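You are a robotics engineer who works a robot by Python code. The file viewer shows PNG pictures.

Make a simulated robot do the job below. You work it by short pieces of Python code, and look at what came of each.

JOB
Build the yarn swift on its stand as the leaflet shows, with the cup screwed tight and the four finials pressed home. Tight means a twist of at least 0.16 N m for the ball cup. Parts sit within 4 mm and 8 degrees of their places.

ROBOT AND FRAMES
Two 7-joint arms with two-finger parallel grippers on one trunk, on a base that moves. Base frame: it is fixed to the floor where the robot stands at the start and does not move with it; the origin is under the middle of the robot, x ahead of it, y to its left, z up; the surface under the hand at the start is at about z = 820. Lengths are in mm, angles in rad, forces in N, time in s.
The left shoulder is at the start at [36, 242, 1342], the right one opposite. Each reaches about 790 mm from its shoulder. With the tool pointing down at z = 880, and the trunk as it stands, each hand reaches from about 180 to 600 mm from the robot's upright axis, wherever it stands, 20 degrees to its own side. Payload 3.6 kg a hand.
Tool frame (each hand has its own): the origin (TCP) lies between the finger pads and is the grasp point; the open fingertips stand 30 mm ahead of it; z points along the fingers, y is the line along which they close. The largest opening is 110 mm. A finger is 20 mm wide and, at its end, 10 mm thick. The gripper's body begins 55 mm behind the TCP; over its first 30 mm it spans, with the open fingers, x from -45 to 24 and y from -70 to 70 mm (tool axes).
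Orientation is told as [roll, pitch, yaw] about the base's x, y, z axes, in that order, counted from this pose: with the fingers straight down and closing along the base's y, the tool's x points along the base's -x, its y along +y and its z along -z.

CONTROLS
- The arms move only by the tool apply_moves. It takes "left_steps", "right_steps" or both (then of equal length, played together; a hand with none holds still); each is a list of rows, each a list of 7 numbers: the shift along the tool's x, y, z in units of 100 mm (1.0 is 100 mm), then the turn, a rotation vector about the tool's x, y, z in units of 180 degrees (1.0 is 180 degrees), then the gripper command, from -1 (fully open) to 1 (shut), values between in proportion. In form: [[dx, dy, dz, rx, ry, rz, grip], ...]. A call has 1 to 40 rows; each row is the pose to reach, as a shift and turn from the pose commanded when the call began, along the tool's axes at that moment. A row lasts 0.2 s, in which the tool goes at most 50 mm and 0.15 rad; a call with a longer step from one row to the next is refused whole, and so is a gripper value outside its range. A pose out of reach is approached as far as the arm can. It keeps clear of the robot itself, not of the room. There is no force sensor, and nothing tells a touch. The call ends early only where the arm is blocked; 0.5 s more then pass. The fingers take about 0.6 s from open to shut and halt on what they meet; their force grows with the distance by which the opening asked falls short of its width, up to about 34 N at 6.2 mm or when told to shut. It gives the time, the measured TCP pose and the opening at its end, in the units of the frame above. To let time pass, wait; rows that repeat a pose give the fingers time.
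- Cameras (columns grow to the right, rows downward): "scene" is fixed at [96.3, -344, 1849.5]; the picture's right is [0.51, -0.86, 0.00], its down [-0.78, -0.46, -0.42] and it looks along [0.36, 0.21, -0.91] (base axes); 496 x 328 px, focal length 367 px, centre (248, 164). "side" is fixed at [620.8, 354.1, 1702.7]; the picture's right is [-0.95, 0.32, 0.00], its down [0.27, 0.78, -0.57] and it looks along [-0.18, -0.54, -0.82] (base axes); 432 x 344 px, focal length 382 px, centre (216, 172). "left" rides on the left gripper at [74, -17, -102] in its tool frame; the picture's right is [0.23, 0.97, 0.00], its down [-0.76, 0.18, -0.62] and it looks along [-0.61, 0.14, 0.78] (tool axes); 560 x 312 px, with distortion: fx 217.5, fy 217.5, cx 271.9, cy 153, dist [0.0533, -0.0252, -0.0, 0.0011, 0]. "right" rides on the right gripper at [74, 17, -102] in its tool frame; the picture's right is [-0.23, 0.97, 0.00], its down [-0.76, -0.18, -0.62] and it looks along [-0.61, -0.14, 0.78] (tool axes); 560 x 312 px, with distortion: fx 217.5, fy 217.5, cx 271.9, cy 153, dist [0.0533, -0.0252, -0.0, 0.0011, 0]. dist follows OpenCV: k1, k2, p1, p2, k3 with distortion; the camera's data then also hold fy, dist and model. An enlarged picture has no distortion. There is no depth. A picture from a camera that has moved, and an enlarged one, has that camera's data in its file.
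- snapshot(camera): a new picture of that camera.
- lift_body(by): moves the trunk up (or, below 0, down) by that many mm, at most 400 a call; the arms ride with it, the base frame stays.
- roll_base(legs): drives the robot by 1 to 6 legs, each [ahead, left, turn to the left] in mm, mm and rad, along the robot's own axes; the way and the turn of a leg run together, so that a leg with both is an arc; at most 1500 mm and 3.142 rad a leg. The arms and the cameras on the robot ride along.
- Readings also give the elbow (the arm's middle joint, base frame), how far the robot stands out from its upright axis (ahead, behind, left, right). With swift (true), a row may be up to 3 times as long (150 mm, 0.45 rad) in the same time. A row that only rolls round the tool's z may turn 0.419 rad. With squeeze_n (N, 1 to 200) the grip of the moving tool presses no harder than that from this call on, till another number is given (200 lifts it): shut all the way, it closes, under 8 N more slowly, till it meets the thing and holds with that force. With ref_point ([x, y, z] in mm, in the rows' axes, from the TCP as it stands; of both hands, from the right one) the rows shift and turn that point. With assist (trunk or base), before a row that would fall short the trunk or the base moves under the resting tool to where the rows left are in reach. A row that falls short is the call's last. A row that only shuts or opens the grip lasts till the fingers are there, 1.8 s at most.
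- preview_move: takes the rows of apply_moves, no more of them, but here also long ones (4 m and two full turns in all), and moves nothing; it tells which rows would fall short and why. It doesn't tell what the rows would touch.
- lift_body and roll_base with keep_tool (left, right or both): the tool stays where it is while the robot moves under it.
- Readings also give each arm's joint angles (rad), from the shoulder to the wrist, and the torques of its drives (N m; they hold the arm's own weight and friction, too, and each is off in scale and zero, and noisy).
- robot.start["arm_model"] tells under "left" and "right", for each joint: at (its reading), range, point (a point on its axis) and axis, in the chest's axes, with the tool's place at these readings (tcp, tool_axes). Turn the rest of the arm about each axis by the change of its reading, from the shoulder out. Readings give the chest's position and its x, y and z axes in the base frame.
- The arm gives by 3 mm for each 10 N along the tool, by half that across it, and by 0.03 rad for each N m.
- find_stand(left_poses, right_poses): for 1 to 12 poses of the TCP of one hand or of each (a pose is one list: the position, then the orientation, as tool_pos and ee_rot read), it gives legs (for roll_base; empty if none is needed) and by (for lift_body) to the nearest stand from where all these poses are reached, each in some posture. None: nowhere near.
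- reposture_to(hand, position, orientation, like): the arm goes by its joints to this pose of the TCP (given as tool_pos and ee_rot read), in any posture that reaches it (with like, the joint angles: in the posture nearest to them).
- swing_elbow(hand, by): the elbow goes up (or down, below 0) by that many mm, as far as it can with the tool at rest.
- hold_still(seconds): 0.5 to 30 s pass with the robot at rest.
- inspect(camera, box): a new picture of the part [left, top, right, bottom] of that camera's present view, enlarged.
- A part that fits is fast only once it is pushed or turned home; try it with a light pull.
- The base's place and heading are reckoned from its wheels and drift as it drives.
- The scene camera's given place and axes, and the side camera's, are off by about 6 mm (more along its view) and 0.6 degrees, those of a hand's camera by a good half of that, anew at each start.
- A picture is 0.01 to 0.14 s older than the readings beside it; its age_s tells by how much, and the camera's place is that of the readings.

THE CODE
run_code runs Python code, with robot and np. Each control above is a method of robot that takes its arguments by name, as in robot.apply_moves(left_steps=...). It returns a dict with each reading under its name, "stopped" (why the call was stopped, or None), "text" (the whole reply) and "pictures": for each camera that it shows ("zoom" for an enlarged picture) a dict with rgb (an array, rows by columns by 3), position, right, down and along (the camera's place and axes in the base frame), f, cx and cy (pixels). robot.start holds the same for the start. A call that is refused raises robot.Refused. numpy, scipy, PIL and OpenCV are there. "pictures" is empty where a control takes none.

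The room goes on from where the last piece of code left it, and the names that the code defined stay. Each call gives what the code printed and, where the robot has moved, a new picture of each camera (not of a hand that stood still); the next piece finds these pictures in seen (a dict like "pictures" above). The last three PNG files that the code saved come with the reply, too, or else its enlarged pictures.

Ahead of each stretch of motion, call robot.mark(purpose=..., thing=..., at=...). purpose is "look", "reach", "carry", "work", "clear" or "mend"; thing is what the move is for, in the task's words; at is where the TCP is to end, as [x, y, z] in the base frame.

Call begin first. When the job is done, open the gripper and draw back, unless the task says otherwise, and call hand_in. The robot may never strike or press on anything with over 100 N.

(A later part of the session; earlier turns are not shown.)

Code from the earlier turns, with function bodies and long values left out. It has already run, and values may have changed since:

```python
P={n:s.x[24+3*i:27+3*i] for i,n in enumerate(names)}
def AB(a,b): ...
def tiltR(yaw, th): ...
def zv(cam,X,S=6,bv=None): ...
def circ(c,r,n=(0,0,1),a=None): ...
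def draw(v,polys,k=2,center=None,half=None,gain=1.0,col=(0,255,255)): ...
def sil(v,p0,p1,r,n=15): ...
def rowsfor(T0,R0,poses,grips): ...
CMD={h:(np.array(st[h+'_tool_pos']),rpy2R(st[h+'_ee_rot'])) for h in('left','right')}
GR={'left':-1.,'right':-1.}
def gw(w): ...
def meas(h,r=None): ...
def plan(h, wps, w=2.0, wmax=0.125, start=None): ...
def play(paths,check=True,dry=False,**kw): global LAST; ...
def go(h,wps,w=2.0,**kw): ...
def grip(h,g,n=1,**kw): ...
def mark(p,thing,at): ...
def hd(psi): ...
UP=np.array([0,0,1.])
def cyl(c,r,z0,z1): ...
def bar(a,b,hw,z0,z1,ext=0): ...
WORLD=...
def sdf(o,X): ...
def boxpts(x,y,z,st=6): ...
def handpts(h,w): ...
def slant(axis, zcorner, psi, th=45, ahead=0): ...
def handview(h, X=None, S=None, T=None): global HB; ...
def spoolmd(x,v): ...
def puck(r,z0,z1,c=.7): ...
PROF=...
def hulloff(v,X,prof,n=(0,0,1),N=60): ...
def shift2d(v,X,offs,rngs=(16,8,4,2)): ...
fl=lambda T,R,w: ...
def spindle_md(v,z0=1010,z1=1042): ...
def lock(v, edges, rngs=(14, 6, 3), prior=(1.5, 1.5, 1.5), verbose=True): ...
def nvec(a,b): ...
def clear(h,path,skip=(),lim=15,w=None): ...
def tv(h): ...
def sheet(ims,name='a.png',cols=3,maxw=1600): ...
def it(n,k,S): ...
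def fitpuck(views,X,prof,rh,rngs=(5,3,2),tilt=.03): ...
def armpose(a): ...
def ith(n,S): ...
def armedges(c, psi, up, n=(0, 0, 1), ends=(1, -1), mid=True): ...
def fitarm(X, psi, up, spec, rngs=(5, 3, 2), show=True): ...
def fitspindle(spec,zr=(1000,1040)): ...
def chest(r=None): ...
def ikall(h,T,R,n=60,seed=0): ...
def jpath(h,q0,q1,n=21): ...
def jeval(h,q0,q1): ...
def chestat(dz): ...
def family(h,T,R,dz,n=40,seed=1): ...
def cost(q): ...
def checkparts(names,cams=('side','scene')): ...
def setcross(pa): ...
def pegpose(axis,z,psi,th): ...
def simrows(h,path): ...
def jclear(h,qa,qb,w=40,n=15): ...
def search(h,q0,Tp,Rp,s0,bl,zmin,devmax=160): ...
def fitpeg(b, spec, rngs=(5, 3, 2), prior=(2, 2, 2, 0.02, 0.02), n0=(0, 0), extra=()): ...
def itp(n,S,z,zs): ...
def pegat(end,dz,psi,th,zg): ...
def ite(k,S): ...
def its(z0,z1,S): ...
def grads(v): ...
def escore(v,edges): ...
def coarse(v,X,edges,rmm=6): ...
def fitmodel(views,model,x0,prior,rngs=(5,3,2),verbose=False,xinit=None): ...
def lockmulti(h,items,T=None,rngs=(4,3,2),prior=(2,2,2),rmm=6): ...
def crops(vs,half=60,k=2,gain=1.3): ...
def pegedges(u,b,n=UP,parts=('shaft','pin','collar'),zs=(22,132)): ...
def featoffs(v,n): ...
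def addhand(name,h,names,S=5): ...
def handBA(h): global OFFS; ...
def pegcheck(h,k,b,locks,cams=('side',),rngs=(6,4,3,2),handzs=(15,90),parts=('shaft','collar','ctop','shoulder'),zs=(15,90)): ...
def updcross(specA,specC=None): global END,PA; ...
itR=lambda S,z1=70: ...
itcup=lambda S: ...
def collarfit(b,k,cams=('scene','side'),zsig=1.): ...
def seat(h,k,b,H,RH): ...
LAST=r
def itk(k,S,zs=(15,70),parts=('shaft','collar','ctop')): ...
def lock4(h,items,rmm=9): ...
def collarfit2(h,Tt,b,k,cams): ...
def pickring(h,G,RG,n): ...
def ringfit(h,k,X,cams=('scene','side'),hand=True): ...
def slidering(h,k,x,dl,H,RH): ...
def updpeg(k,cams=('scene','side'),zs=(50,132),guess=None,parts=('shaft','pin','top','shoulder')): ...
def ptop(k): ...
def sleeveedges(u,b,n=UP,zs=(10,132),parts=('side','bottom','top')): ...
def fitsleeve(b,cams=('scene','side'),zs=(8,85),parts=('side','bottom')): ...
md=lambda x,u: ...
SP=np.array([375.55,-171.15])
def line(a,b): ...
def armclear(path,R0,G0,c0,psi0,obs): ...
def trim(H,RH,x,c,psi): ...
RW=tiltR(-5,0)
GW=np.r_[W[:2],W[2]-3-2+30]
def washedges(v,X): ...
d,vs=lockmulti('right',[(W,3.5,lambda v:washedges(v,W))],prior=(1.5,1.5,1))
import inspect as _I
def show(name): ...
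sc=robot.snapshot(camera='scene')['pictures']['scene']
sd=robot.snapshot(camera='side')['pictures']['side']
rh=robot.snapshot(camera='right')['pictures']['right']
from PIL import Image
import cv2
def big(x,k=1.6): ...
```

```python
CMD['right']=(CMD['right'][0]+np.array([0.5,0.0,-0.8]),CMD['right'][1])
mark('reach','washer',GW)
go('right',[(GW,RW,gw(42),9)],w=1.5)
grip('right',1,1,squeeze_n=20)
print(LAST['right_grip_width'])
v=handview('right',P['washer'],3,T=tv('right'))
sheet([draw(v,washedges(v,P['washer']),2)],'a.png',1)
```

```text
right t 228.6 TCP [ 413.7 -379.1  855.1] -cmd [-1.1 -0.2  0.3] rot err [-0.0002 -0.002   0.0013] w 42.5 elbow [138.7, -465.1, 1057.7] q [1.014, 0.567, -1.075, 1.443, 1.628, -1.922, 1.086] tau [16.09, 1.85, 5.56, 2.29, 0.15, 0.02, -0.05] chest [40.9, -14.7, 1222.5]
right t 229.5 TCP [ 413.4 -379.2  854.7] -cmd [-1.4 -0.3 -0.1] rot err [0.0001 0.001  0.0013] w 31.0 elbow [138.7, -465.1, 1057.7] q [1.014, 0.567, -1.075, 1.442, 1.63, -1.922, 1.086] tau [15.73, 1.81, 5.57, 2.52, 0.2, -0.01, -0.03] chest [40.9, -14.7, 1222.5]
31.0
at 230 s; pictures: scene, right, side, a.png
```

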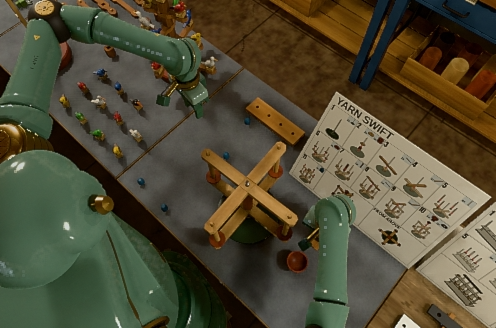

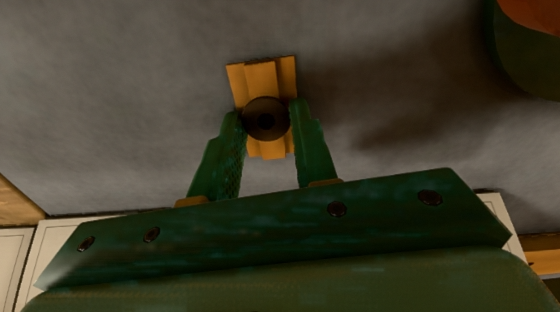

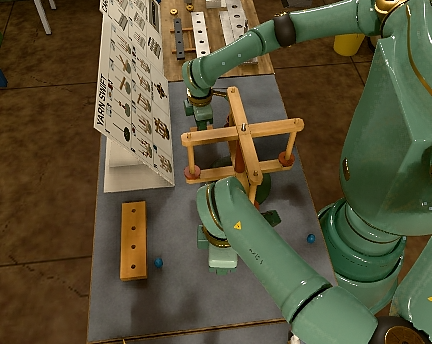

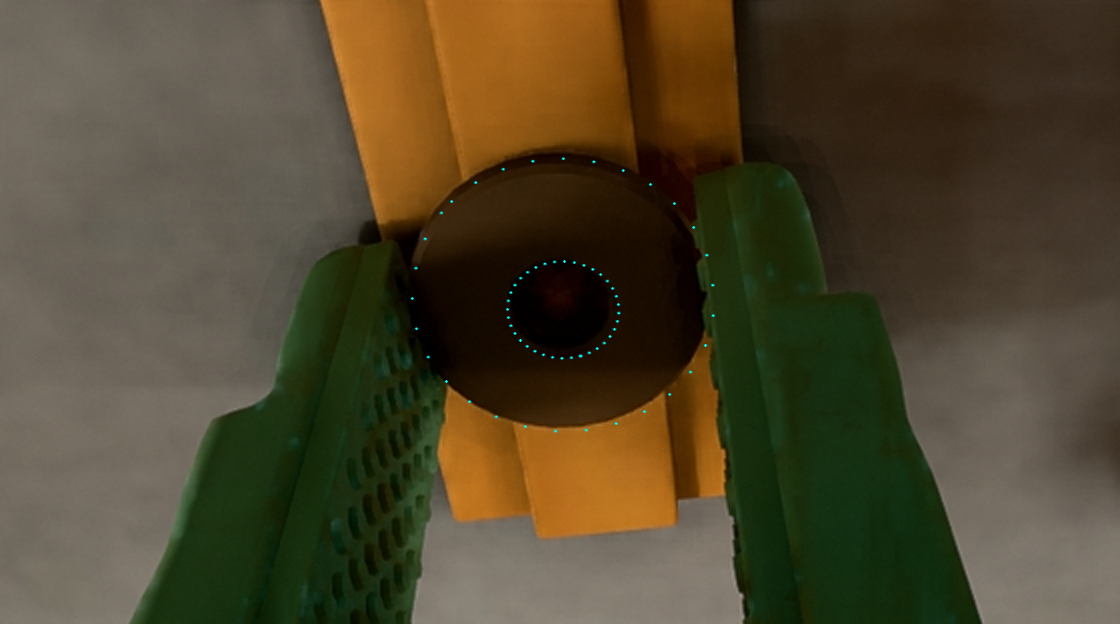

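```python
RWp=tiltR(65,0)
HW=np.r_[SP,1097.]
wps=[(GW+[0,-2,30],RW,None,16),(GW+[10,-22,160],RW,None,40),(GW+[5,-15,250],tiltR(5,0),None,42),(np.r_[385,-270,1122],tiltR(40,0),None,42),(np.r_[SP,1115],RWp,None,36),(HW,RWp,None,14)]
pth=plan('right',wps,w=2.5)
clear('right',pth,skip=('washer',),lim=25,w=31)
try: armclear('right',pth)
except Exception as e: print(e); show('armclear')
play({'right':pth},dry=True)
```

```text
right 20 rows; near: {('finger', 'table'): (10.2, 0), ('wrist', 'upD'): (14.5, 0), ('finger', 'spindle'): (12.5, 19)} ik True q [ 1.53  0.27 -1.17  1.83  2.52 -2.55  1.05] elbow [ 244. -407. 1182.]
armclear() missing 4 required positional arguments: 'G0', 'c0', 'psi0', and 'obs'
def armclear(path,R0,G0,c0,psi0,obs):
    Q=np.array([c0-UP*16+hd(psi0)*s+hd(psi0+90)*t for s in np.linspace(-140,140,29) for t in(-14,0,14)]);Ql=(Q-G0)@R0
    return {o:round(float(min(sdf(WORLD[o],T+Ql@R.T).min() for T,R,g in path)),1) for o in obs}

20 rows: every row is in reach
at 230 s; pictures: scene, side
```

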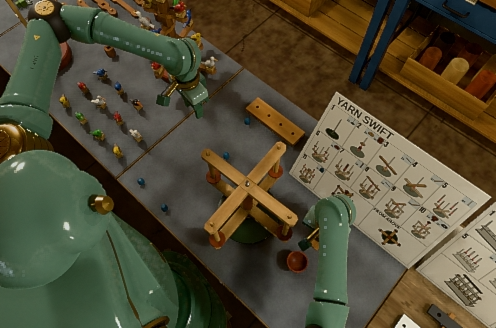

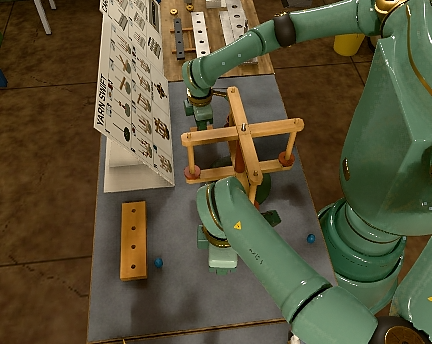

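```python
print([ (j['range']) for j in robot.start['arm_model']['right']['joints']] if 'joints' in robot.start['arm_model']['right'] else robot.start['arm_model']['right'])
mark('carry','washer',HW)
play({'right':pth})
Xw=HW-UP*25
vs=[zv('side',Xw,6),zv('scene',Xw,6),handview('right',Xw-UP*10,3,T=tv('right'))]
def spm(v): return sil(v,np.r_[SP,1047],np.r_[SP,1060],4,10)+[circ(np.r_[SP,1061],2.85)]
sheet([draw(v,washedges(v,Xw)+spm(v),2) for v in vs],'a.png',2)
```

```text
{'at': [0.26773, 0.82502, -0.02723, 2.02127, 2.80544, 2.86007, 2.23804], 'range': [[-1.15192, 2.96706], [-0.40143, 2.56563], [-2.56563, 2.56563], [0.03491, 2.51327], [-2.86234, 2.86234], [-2.86234, 2.86234], [-3.00197, 3.00197]], 'point': [[19.5, -173.5, 0.3], [19.5, -241.5, 0.3], [36.3, -310.3, -60.9], [103.8, -470.2, -196.6], [194.0, -458.2, -164.1], [349.6, -392.3, -65.0], [352.0, -392.3, -120.0]], 'axis': [[0.0, -1.0, 0.0002], [-0.9643, 0.0, -0.265], [0.1798, -0.7347, -0.6541], [-0.1682, -0.6781, 0.7154], [0.7943, 0.3366, 0.5058], [0.7015, 0.5361, -0.4695], [0.0442, 0.0002, -0.999]], 'slides': [False, False, False, False, False, False, False], 'tcp': [358.0, -392.3, -254.8], 'tool_axes': [[-0.999, -0.0003, -0.0442], [-0.0003, 1.0, 0.0002], [0.0442, 0.0002, -0.999]]}
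right t 233.8 TCP [ 374.8 -170.4 1096.6] -cmd [-0.8  0.8 -0.4] rot err [-0.0019  0.0031  0.0005] w 31.0 elbow [240.3, -413.5, 1209.7] q [1.63, 0.298, -1.292, 1.829, 2.447, -2.334, 0.901] tau [15.75, -0.11, 6.51, 0.01, 0.19, -0.02, 0.06] chest [40.9, -14.6, 1222.7]
at 234 s; pictures: scene, right, side, a.png
```

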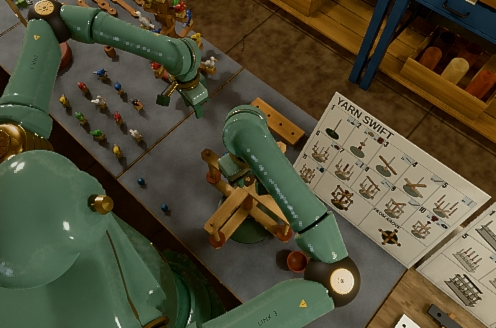

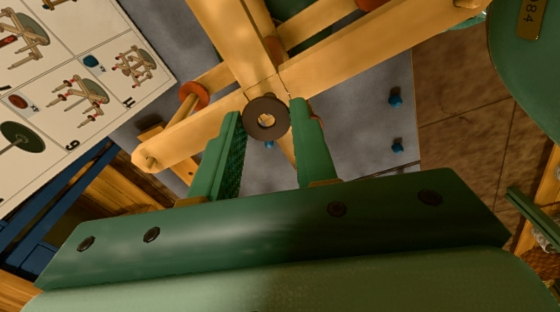

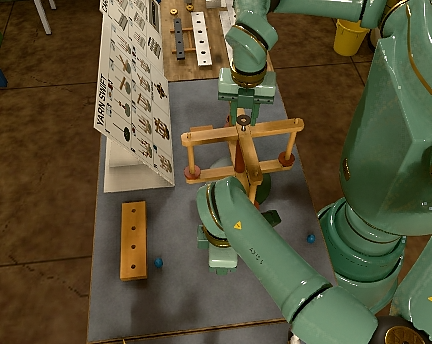

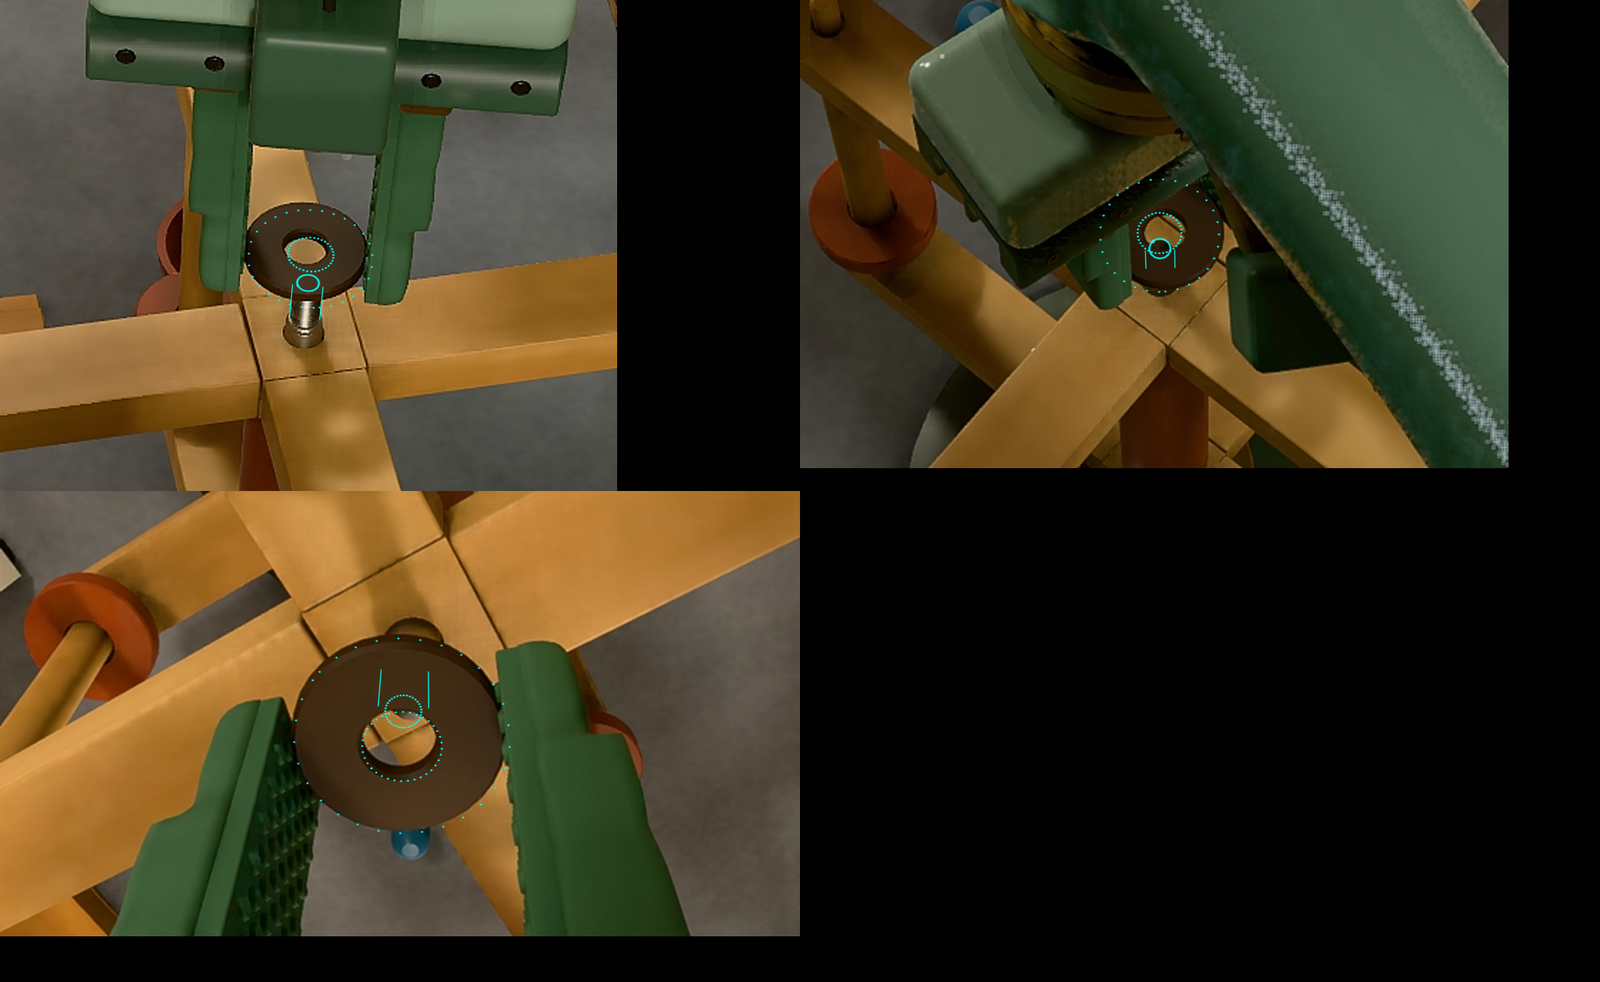

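```python
for v in vs[:2]: v['rk']=2
def wmd(x,u):
    o=hulloff(u,Xw,PROF['washer'])
    e=[x[:3]+o,circ(x[:3],5.9)]
    return e
s=shift2d(vs[0],Xw,[hulloff(vs[0],Xw,PROF['washer']),circ(Xw,5.9)-Xw]); print('side 2d',s-Xw)
s=shift2d(vs[1],Xw,[hulloff(vs[1],Xw,PROF['washer']),circ(Xw,5.9)-Xw],rngs=(5,3,2)); print('scene 2d',s-Xw)
x=fitmodel(vs[:2],wmd,Xw,[3,3,3],(6,3,2),xinit=Xw+[0.5,-1.5,1]);print(x,x-Xw)
sheet([draw(v,wmd(x,v)+spm(v)+[circ(np.r_[SP,1046.5],5),circ(np.r_[SP,1041],5.7)],5,center=Xw-UP*10,half=80,gain=1.5) for v in vs[:2]],'a.png',2)
```

```text
side 2d [ 0.71124825 -1.80474825  1.21460545]
scene 2d [ 1.22712821 -0.7784173   0.2650412 ]
[ 376.40364813 -172.36268935 1073.84116198] [ 0.85364813 -1.21268935  1.84116198]
at 234 s; pictures: a.png
```

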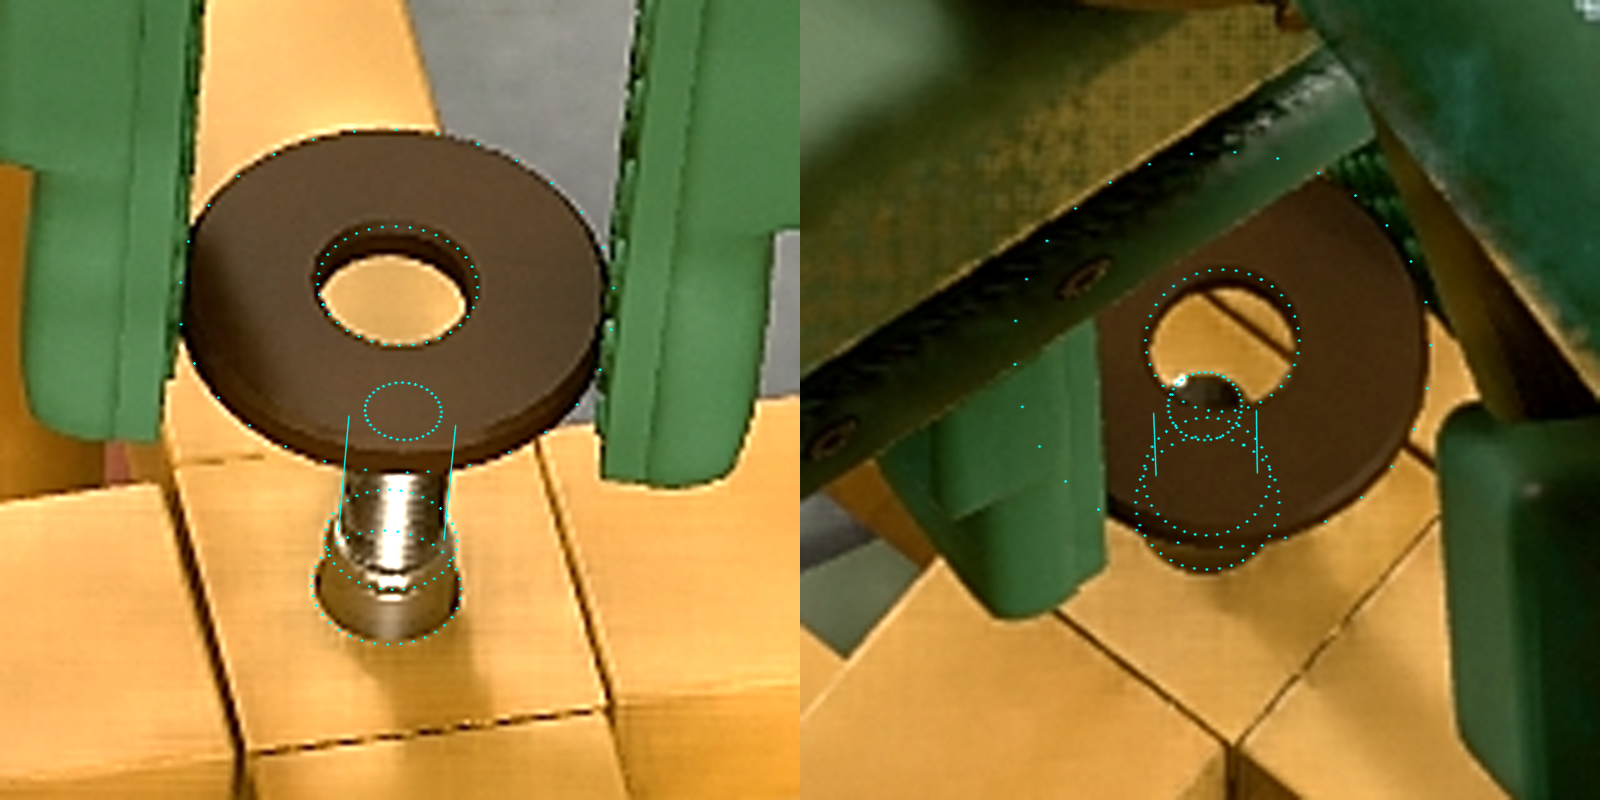

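```python
dw=x-Xw
CMD['right']=(CMD['right'][0]+dw,CMD['right'][1])
EW=np.r_[SP,1041+3+25+3.2]
mark('carry','washer',EW)
go('right',[(HW-UP*2,RWp,None,4),(np.r_[SP,1084],RWp,None,8),(EW,RWp,None,5)],w=1.5)
Xw2=EW-UP*25
vs=[zv('side',Xw2,6),zv('scene',Xw2,6),handview('right',Xw2,4,T=tv('right'))]
sheet([draw(v,washedges(v,Xw2)+spm(v),4,center=Xw2,half=100,gain=1.3) for v in vs[:2]]+[draw(vs[2],washedges(vs[2],Xw2)+spm(vs[2]),2)],'a.png',2)
```

```text
right t 235.6 TCP [ 373.9 -169.5 1071.4] -cmd [-1.7  1.7 -0.8] rot err [-0.0019  0.0031 -0.0015] w 31.0 elbow [238.1, -416.1, 1189.0] q [1.566, 0.3, -1.302, 1.848, 2.368, -2.311, 0.888] tau [14.17, -0.63, 5.26, 0.42, 0.12, 0.04, 0.03] chest [40.6, -14.6, 1222.8]
at 236 s; pictures: scene, right, side, a.png
```

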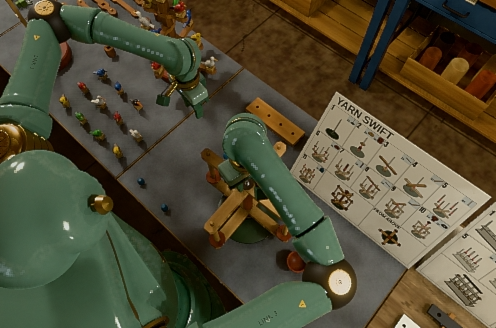

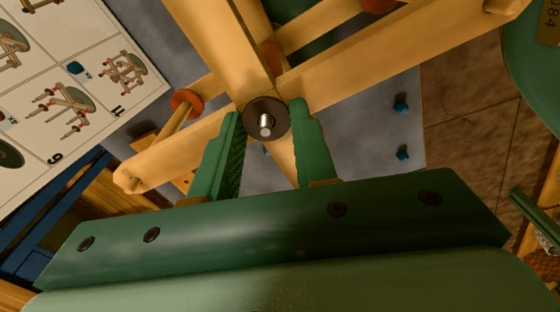

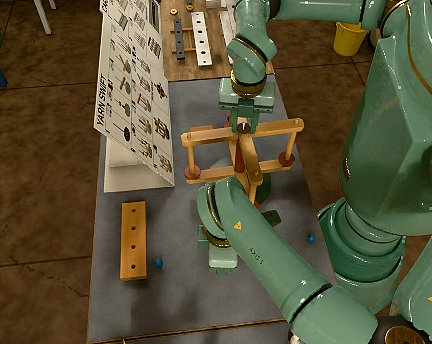

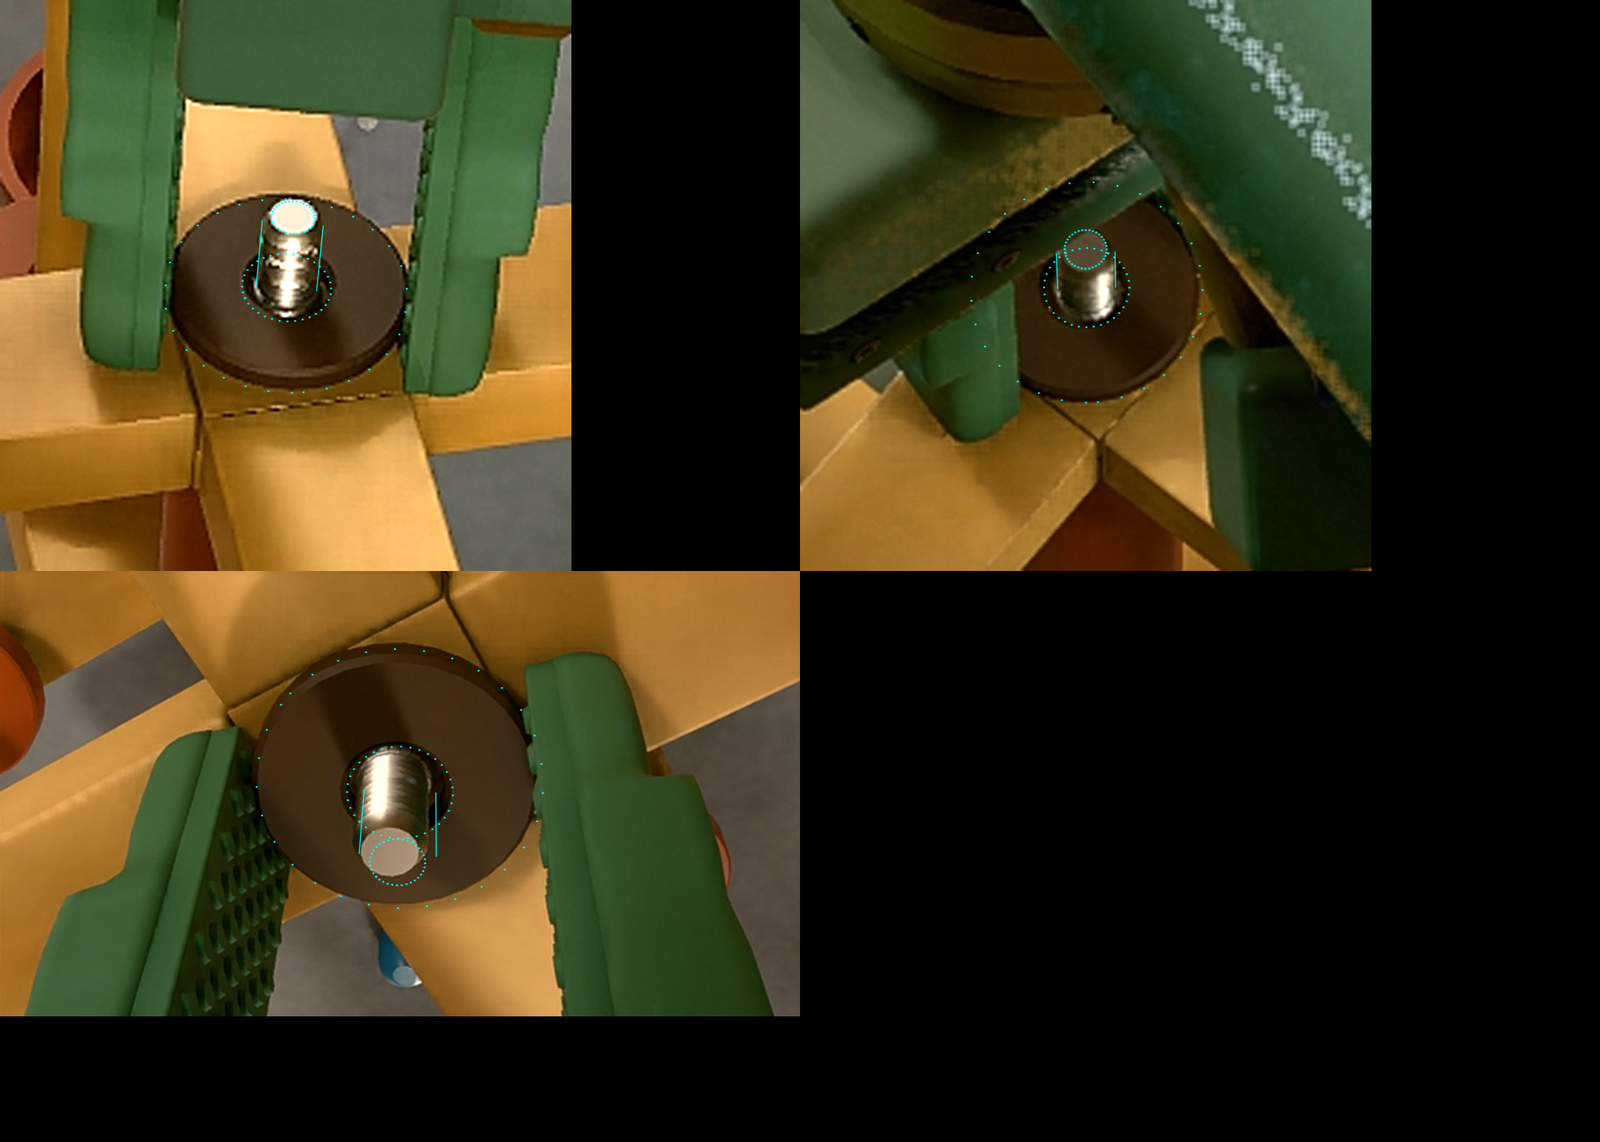

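```python
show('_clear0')
T,R=CMD['right']
Wc=T+UP*190
v1=zv('side',T+UP*140,2.2);v2=zv('scene',T+UP*140,2.2)
pl=[circ(T+UP*z,r) for z,r in[(135,40),(160,45),(190,55)]]+[[Wc]]
sheet([draw(v,pl,2,gain=1.2) for v in(v1,v2)],'a.png',2)
```

```text
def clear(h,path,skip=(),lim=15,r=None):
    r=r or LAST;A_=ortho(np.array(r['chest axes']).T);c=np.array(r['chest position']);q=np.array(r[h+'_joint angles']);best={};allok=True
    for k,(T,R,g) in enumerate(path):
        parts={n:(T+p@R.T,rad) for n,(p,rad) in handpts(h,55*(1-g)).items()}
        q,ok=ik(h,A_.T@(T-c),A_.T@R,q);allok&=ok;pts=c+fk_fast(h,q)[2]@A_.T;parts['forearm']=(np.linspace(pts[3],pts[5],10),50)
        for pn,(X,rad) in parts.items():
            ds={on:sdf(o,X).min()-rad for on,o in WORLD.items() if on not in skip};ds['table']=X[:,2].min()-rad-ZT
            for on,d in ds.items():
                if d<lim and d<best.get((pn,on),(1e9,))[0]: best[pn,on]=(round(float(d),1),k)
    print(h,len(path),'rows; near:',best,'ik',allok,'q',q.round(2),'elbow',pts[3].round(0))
at 236 s; pictures: a.png
```

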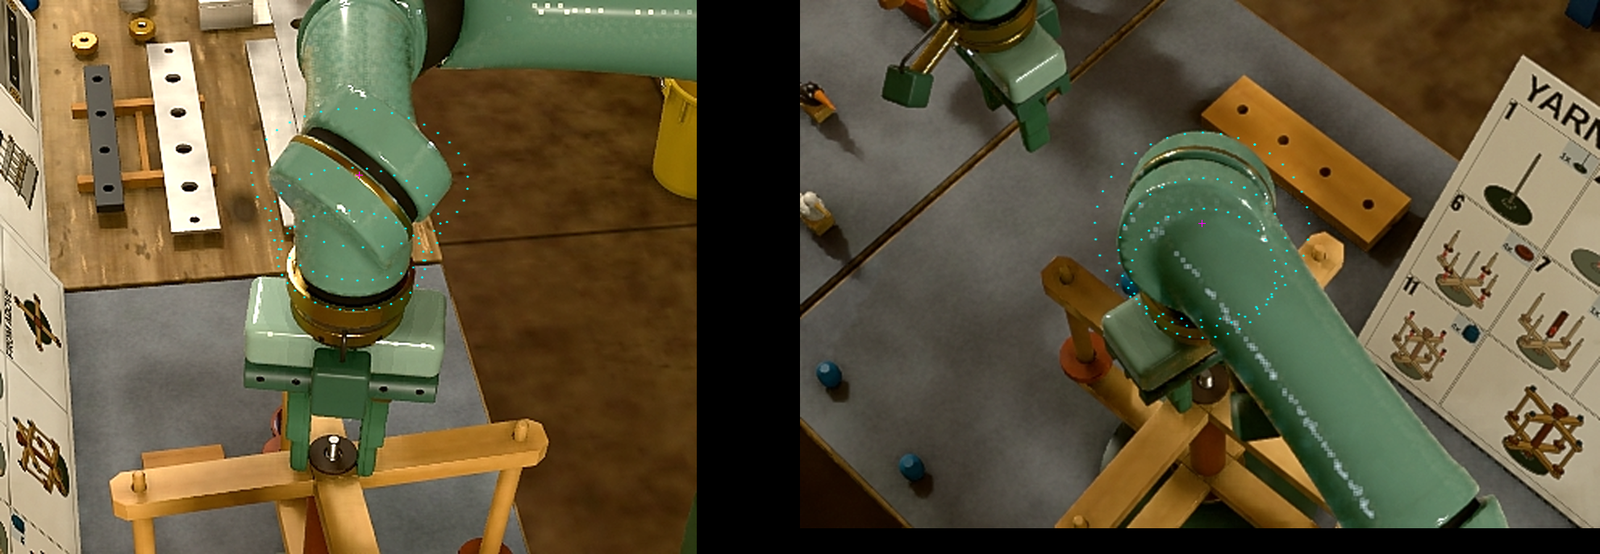

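```python
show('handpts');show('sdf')
for k in ['upB','upD','lowA','lowC','ringright','pegR','cup','stand']: print(k,WORLD[k])
v1=zv('scene',P['cup'],6)
sheet([draw(v1,[circ(P['cup'],28)],3,gain=1.6)],'a.png',1)
```

```text
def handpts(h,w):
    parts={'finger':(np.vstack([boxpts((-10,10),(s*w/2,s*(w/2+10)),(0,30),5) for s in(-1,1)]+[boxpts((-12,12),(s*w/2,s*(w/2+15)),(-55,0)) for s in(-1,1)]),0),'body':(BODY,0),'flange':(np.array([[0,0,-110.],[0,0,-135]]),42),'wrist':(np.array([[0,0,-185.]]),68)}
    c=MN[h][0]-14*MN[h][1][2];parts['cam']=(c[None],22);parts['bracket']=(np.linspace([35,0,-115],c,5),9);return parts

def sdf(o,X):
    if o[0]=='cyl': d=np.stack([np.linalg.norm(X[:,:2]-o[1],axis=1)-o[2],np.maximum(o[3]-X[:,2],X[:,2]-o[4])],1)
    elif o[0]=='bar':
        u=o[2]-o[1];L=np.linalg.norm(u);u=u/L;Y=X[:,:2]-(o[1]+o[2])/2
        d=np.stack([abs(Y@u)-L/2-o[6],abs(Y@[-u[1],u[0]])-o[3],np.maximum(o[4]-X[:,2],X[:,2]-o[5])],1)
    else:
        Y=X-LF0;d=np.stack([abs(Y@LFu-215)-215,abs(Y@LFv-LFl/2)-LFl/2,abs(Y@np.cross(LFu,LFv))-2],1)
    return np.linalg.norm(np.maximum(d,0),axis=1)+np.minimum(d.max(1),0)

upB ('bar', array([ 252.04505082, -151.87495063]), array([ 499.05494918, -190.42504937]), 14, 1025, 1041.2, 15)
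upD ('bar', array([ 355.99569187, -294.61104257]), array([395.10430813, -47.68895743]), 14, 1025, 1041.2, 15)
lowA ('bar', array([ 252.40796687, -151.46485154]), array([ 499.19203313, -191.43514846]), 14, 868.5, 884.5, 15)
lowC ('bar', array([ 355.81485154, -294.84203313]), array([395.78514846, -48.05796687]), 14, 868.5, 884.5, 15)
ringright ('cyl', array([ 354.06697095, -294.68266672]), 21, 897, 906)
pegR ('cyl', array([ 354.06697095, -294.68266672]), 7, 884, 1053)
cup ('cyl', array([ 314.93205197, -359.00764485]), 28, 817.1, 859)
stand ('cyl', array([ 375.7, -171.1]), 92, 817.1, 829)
at 236 s; pictures: a.png
```

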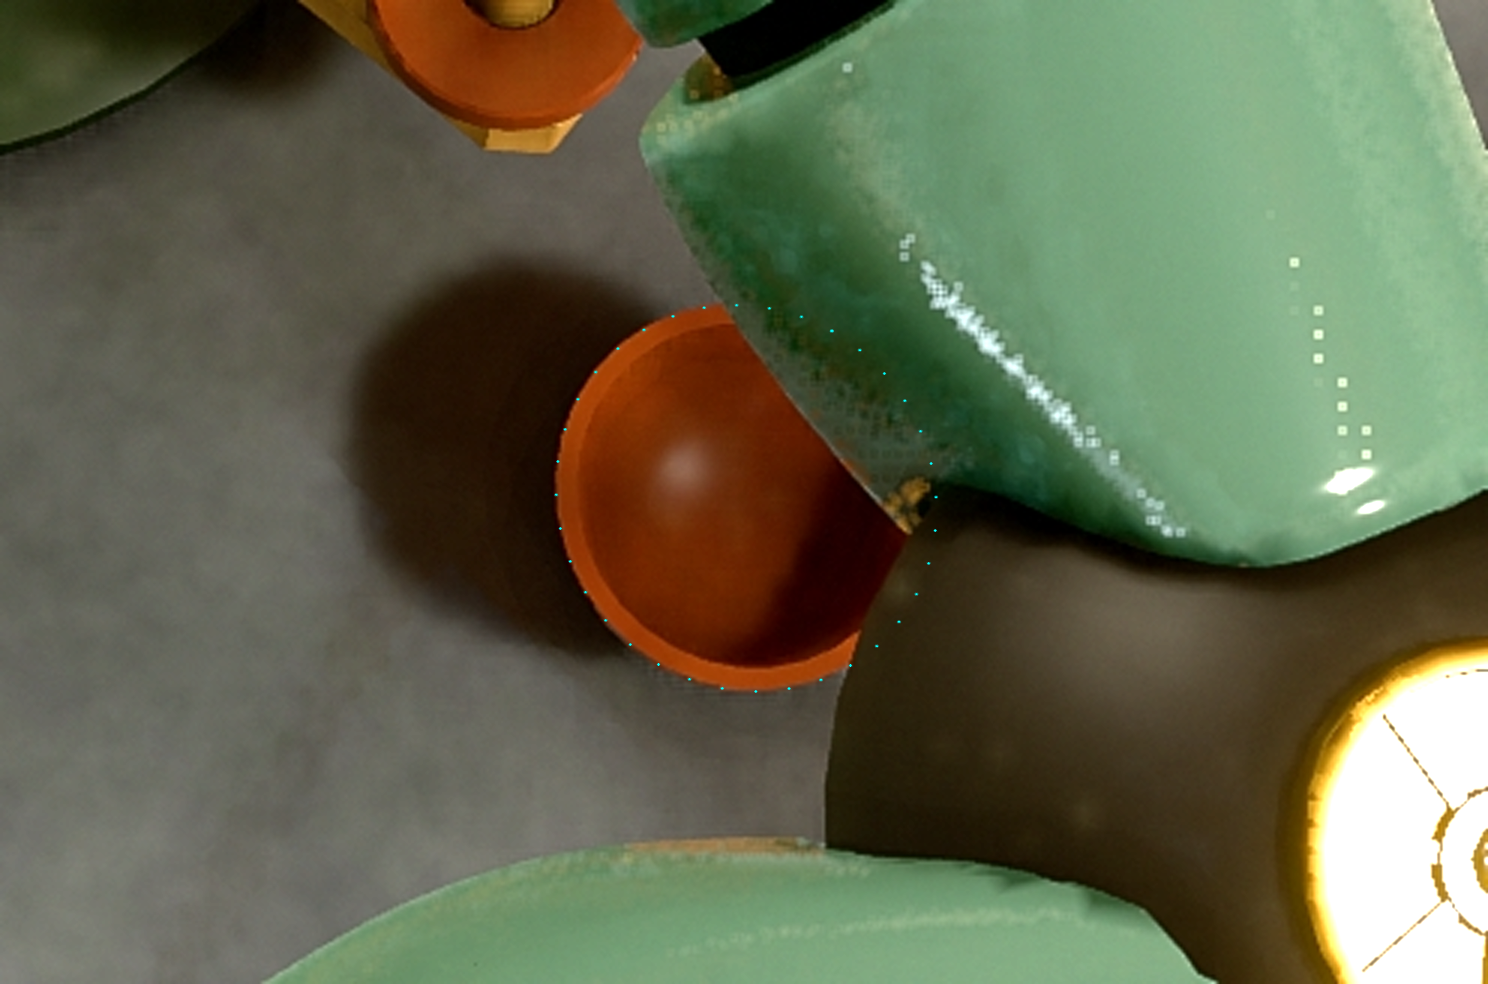

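```python
_hp0=handpts
def handpts(h,w):
    p=_hp0(h,w);p['wrist']=(np.array([[0,0,-190.]]),55);p['flange']=(np.array([[0,0,-110.],[0,0,-135],[0,0,-155]]),39);return p
Rk=tiltR(78,0);Gk=np.r_[P['cup'][:2],876.]
away=hd(250)
T0=CMD['right'][0]
wps=[(T0,RWp,gw(42),1),(T0+UP*45,RWp,gw(48),22),(np.r_[335,-300,1118],Rk,gw(72),45),(np.r_[Gk[:2]+away[:2]*34,1085],Rk,None,45),(np.r_[Gk[:2]+away[:2]*30,945],Rk,None,45),(Gk+UP*26,Rk,None,20)]
pth=plan('right',wps,w=2)
clear('right',pth,skip=('spindle','washer'),lim=30)
clear('right',[(Gk,Rk,gw(72))],skip=('spindle','washer','cup'),lim=30)
play({'right':pth},dry=True)
# preview of the roll at the spindle
def prev(h,poses,g=0):
    return robot.preview_move(**{h+'_steps':rowsfor(*CMD[h],poses,[g]*len(poses))})['text']
Tz=np.r_[SP,1120.]
print(prev('right',[(Tz,tiltR(a,0)) for a in list(range(65,281,20))+list(range(260,-61,-20))]))
print(LAST["right joints allow a turn about the tool's z of"])
```

```text
right 16 rows; near: {('finger', 'sleeveS'): (19.2, 0), ('finger', 'upB'): (4.0, 0), ('finger', 'upD'): (4.0, 0), ('finger', 'cup'): (15.3, 15), ('body', 'pegR'): (18.5, 15), ('body', 'upD'): (15.5, 14), ('flange', 'upD'): (18.4, 15), ('wrist', 'pegR'): (23.6, 15), ('wrist', 'upD'): (21.6, 15), ('flange', 'pegR'): (29.2, 15), ('forearm', 'pegR'): (28.6, 15), ('forearm', 'upD'): (26.7, 15)} ik True q [ 0.74  0.73 -0.8   1.98  1.82 -2.32  0.03] elbow [  61. -484. 1033.]
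right 1 rows; near: {('finger', 'table'): (27.8, 0), ('body', 'pegR'): (18.5, 0), ('flange', 'pegR'): (29.2, 0), ('flange', 'upD'): (18.4, 0), ('wrist', 'pegR'): (14.4, 0), ('wrist', 'upD'): (7.5, 0), ('forearm', 'pegR'): (19.5, 0), ('forearm', 'upD'): (12.5, 0)} ik True q [ 0.75  0.75 -0.88  1.93  1.71 -2.16 -0.07] elbow [  57. -487. 1035.]
16 rows: every row is in reach
every row is in reach
[3.142, -4.189]
at 236 s; pictures: scene, side
```

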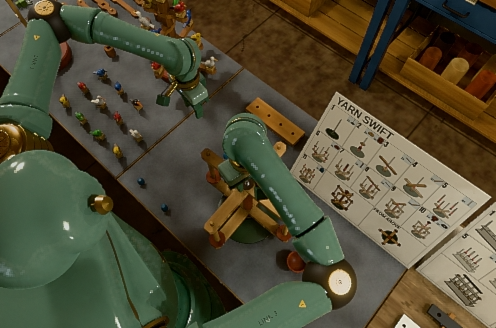

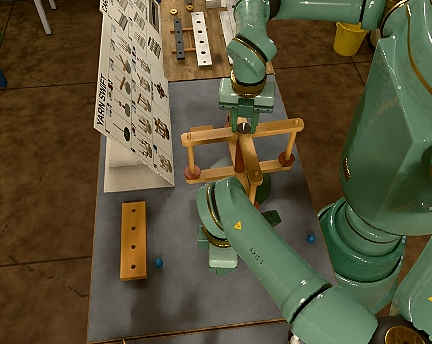

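```python
mark('clear','washer',T0+UP*45)
grip('right',gw(42),1,squeeze_n=200)
mark('reach','ball cup',Gk+UP*26)
go('right',wps[1:],w=2)
Xs=np.r_[SP,1044.]
vs=[zv('side',Xs,6),zv('scene',Xs,6)]
ims=[draw(v,washedges(v,Xs)+spm(v),4,center=Xs,half=100,gain=1.3) for v in vs]
T=CMD['right'][0]
v1=zv('side',T+UP*130,3);v2=zv('scene',T+UP*130,3)
sheet(ims+[draw(v,[circ(T+UP*190,55)],2,gain=1.2) for v in(v1,v2)],'a.png',2)
```

```text
right t 236.2 TCP [ 373.5 -169.9 1071.4] -cmd [-2.1  1.2 -0.8] rot err [-0.001   0.0027 -0.0015] w 42.3 elbow [238.1, -416.1, 1189.0] q [1.566, 0.304, -1.3, 1.852, 2.367, -2.309, 0.888] tau [13.65, 0.57, 5.34, 0.12, 0.23, -0.11, -0.04] chest [40.7, -14.5, 1222.7]
right t 239.9 TCP [ 313.2 -358.4  900.5] -cmd [-1.8  0.5 -1.5] rot err [0.0022 0.0006 0.0016] w 71.8 elbow [66.4, -505.7, 1064.8] q [0.888, 0.817, -0.997, 1.986, 1.799, -2.119, -0.01] tau [12.79, 3.98, 5.3, 2.67, 0.26, -0.11, 0.03] chest [40.6, -15.2, 1220.9]
at 240 s; pictures: scene, right, side, a.png
```

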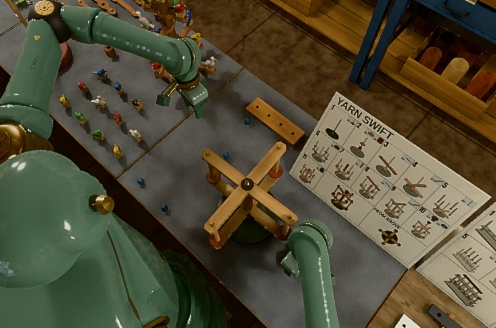

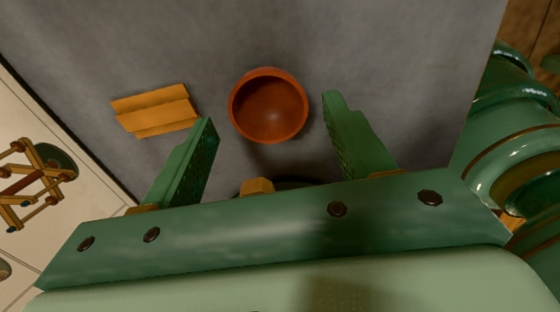

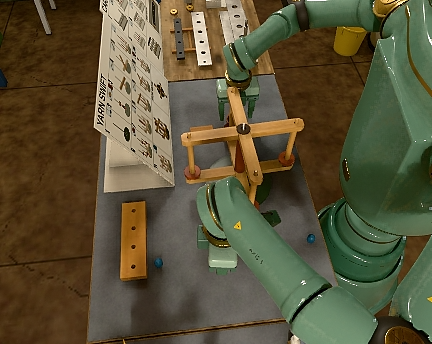

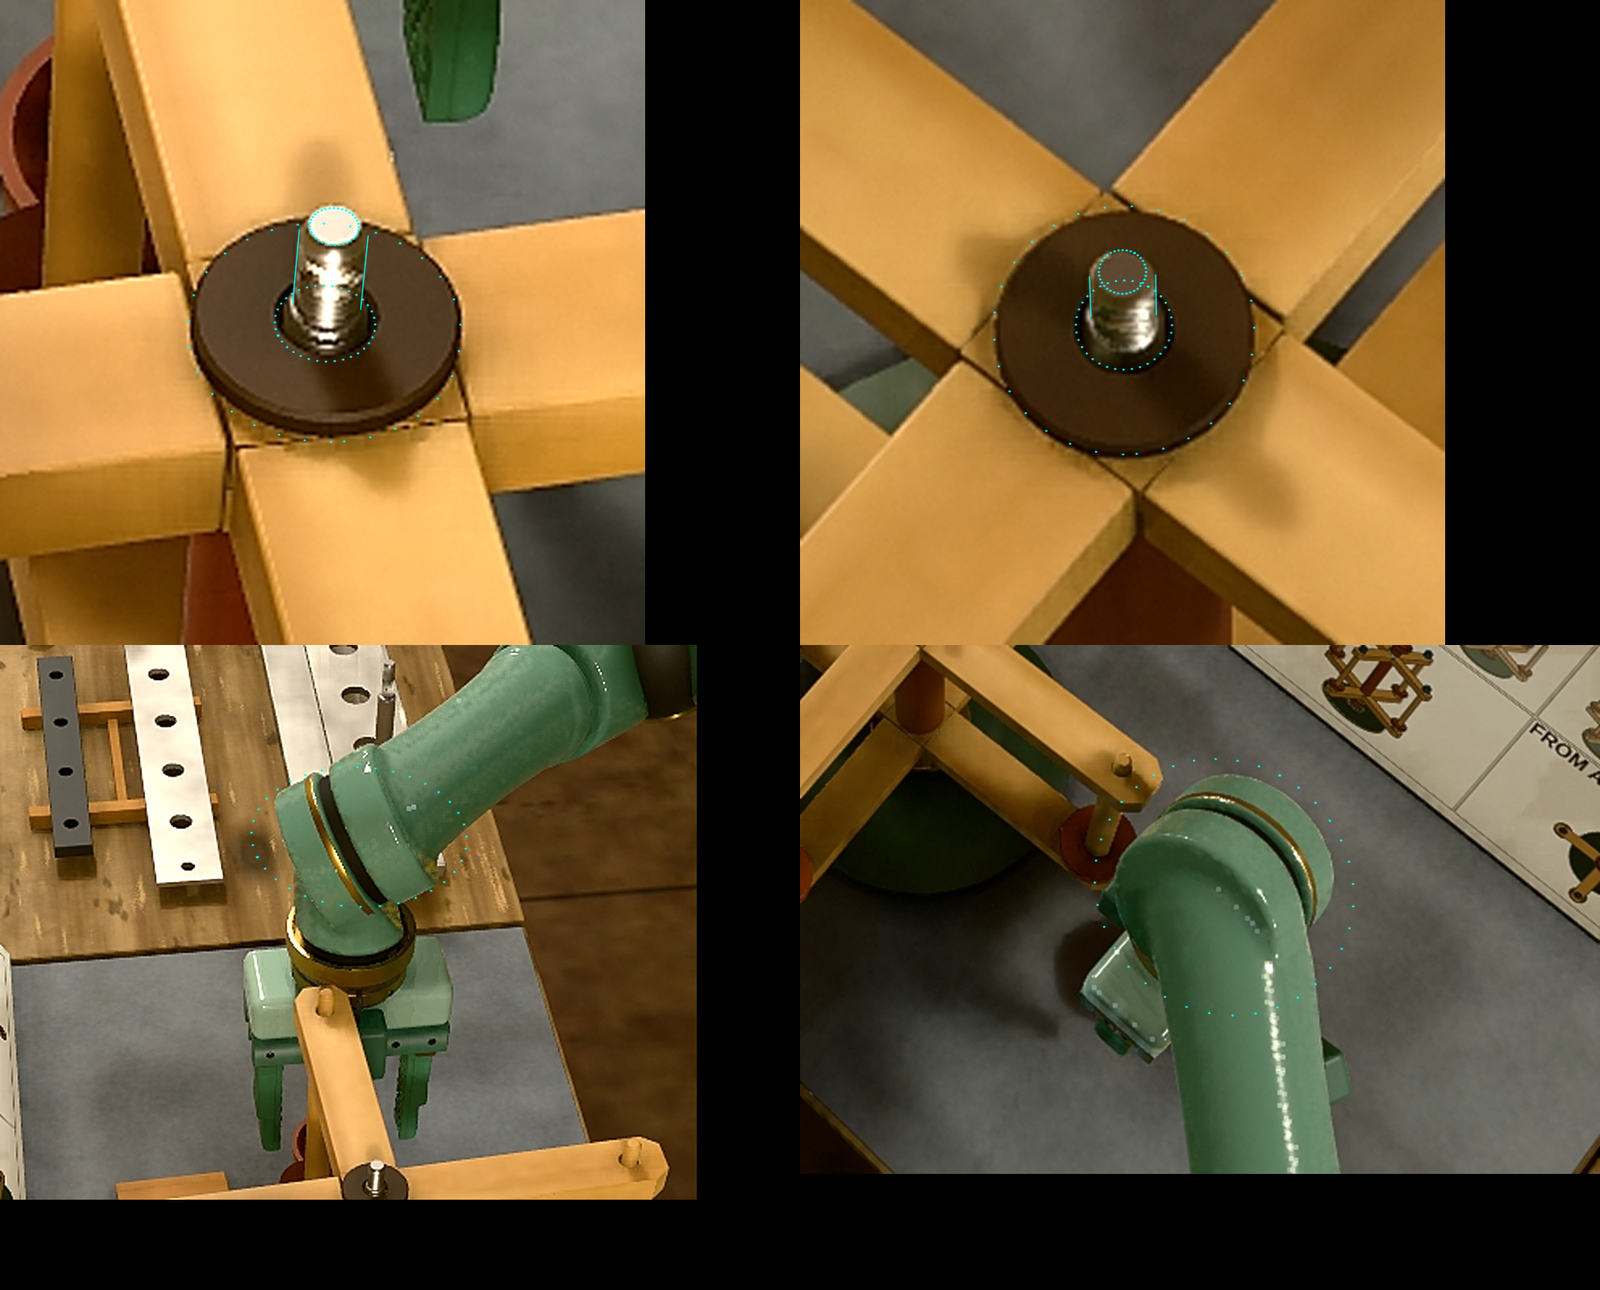

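```python
WORLD['washer']=('cyl',SP.copy(),16,1041,1044.2)
d,vs=lockmulti('right',[(P['cup'],2.5,lambda v:[circ(P['cup'],28),circ(P['cup'],25)])])
v=vs[0]
print(meas('right')[0]-CMD['right'][0])
x=fitmodel([v],lambda x,u:[circ(x[:3],28),circ(x[:3],x[3])],list(P['cup'])+[25],[2,2,3,1]);print(x-np.r_[P['cup'],0])
sheet([draw(v,[circ(x[:3],28),circ(x[:3],x[3]),circ(x[:3]-UP*13,28)],2.5,gain=1.5)],'a.png',1)
```

```text
tool shift [-0.16 -1.23 -0.57] raw [[0.1, 1.2, 0.6]]
[-1.77252609  0.54754736 -1.5       ]
[-0.02736188 -0.05694821  0.1204249  24.95529095]
at 240 s; pictures: a.png
```

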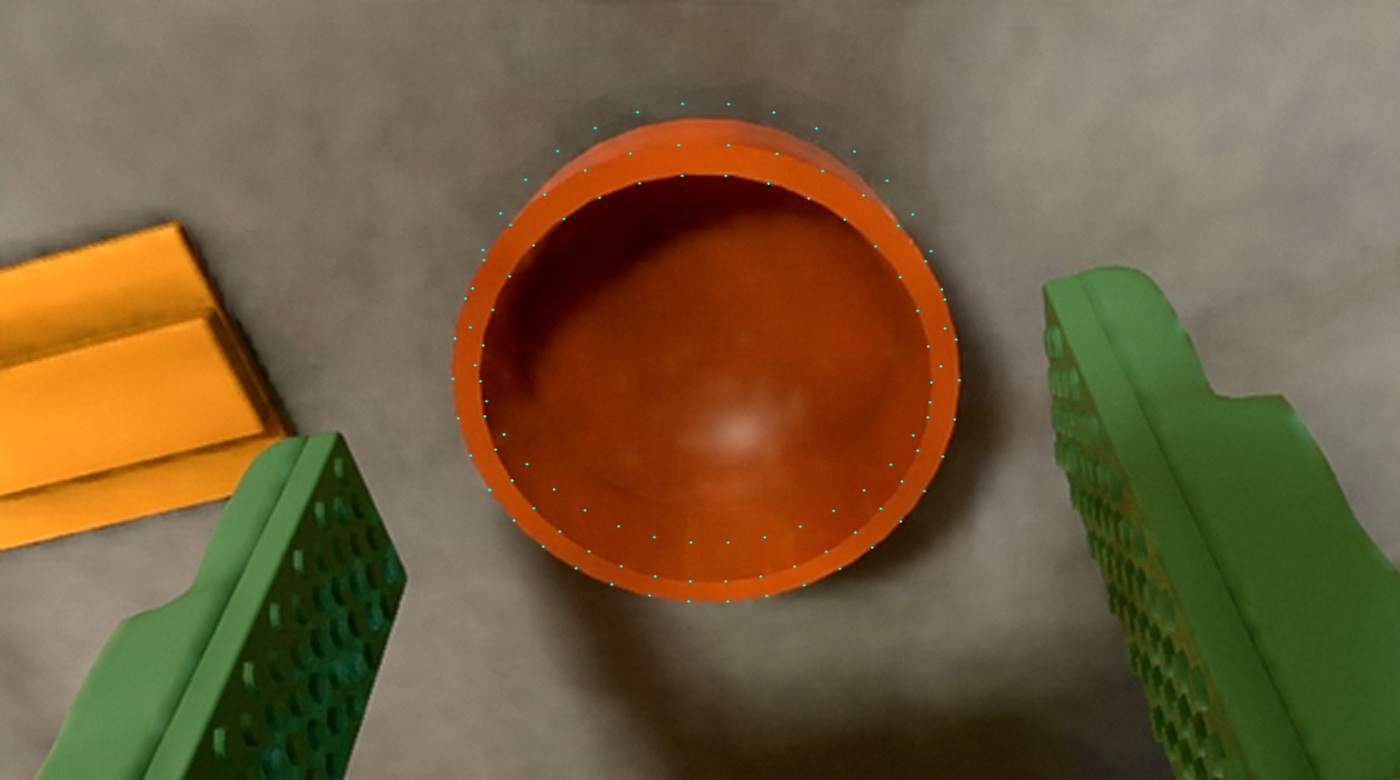

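```python
CMD['right']=(CMD['right'][0]+np.array([-0.2,-1.0,-0.8]),CMD['right'][1])
mark('reach','ball cup',Gk)
go('right',[(Gk,Rk,gw(66),11)],w=1.5)
d,vs=lockmulti('right',[(P['cup'],2.2,lambda v:[circ(P['cup'],28),circ(P['cup'],25)])])
v=vs[0];T=CMD['right'][0]
sheet([draw(v,[circ(P['cup'],28),circ(P['cup'],25)]+fl(v['T'],v['Rt'],66),1.5,gain=1.5),draw(zv('scene',T+UP*160,4),[],1.5,gain=1.3)],'a.png',2)
```

```text
right t 241.4 TCP [ 314.1 -356.9  875.3] -cmd [-0.9  2.  -0.7] rot err [0.0026 0.0025 0.0016] w 65.9 elbow [59.2, -497.1, 1051.6] q [0.833, 0.794, -0.993, 1.943, 1.71, -2.063, -0.072] tau [11.86, 3.51, 5.33, 2.74, 0.18, -0.08, 0.01] chest [40.6, -15.2, 1220.9]
  tool shift [0.28 0.03 0.18] raw [[-0.4, 0.2, -0.0]]
at 241 s; pictures: scene, right, side, a.png
```

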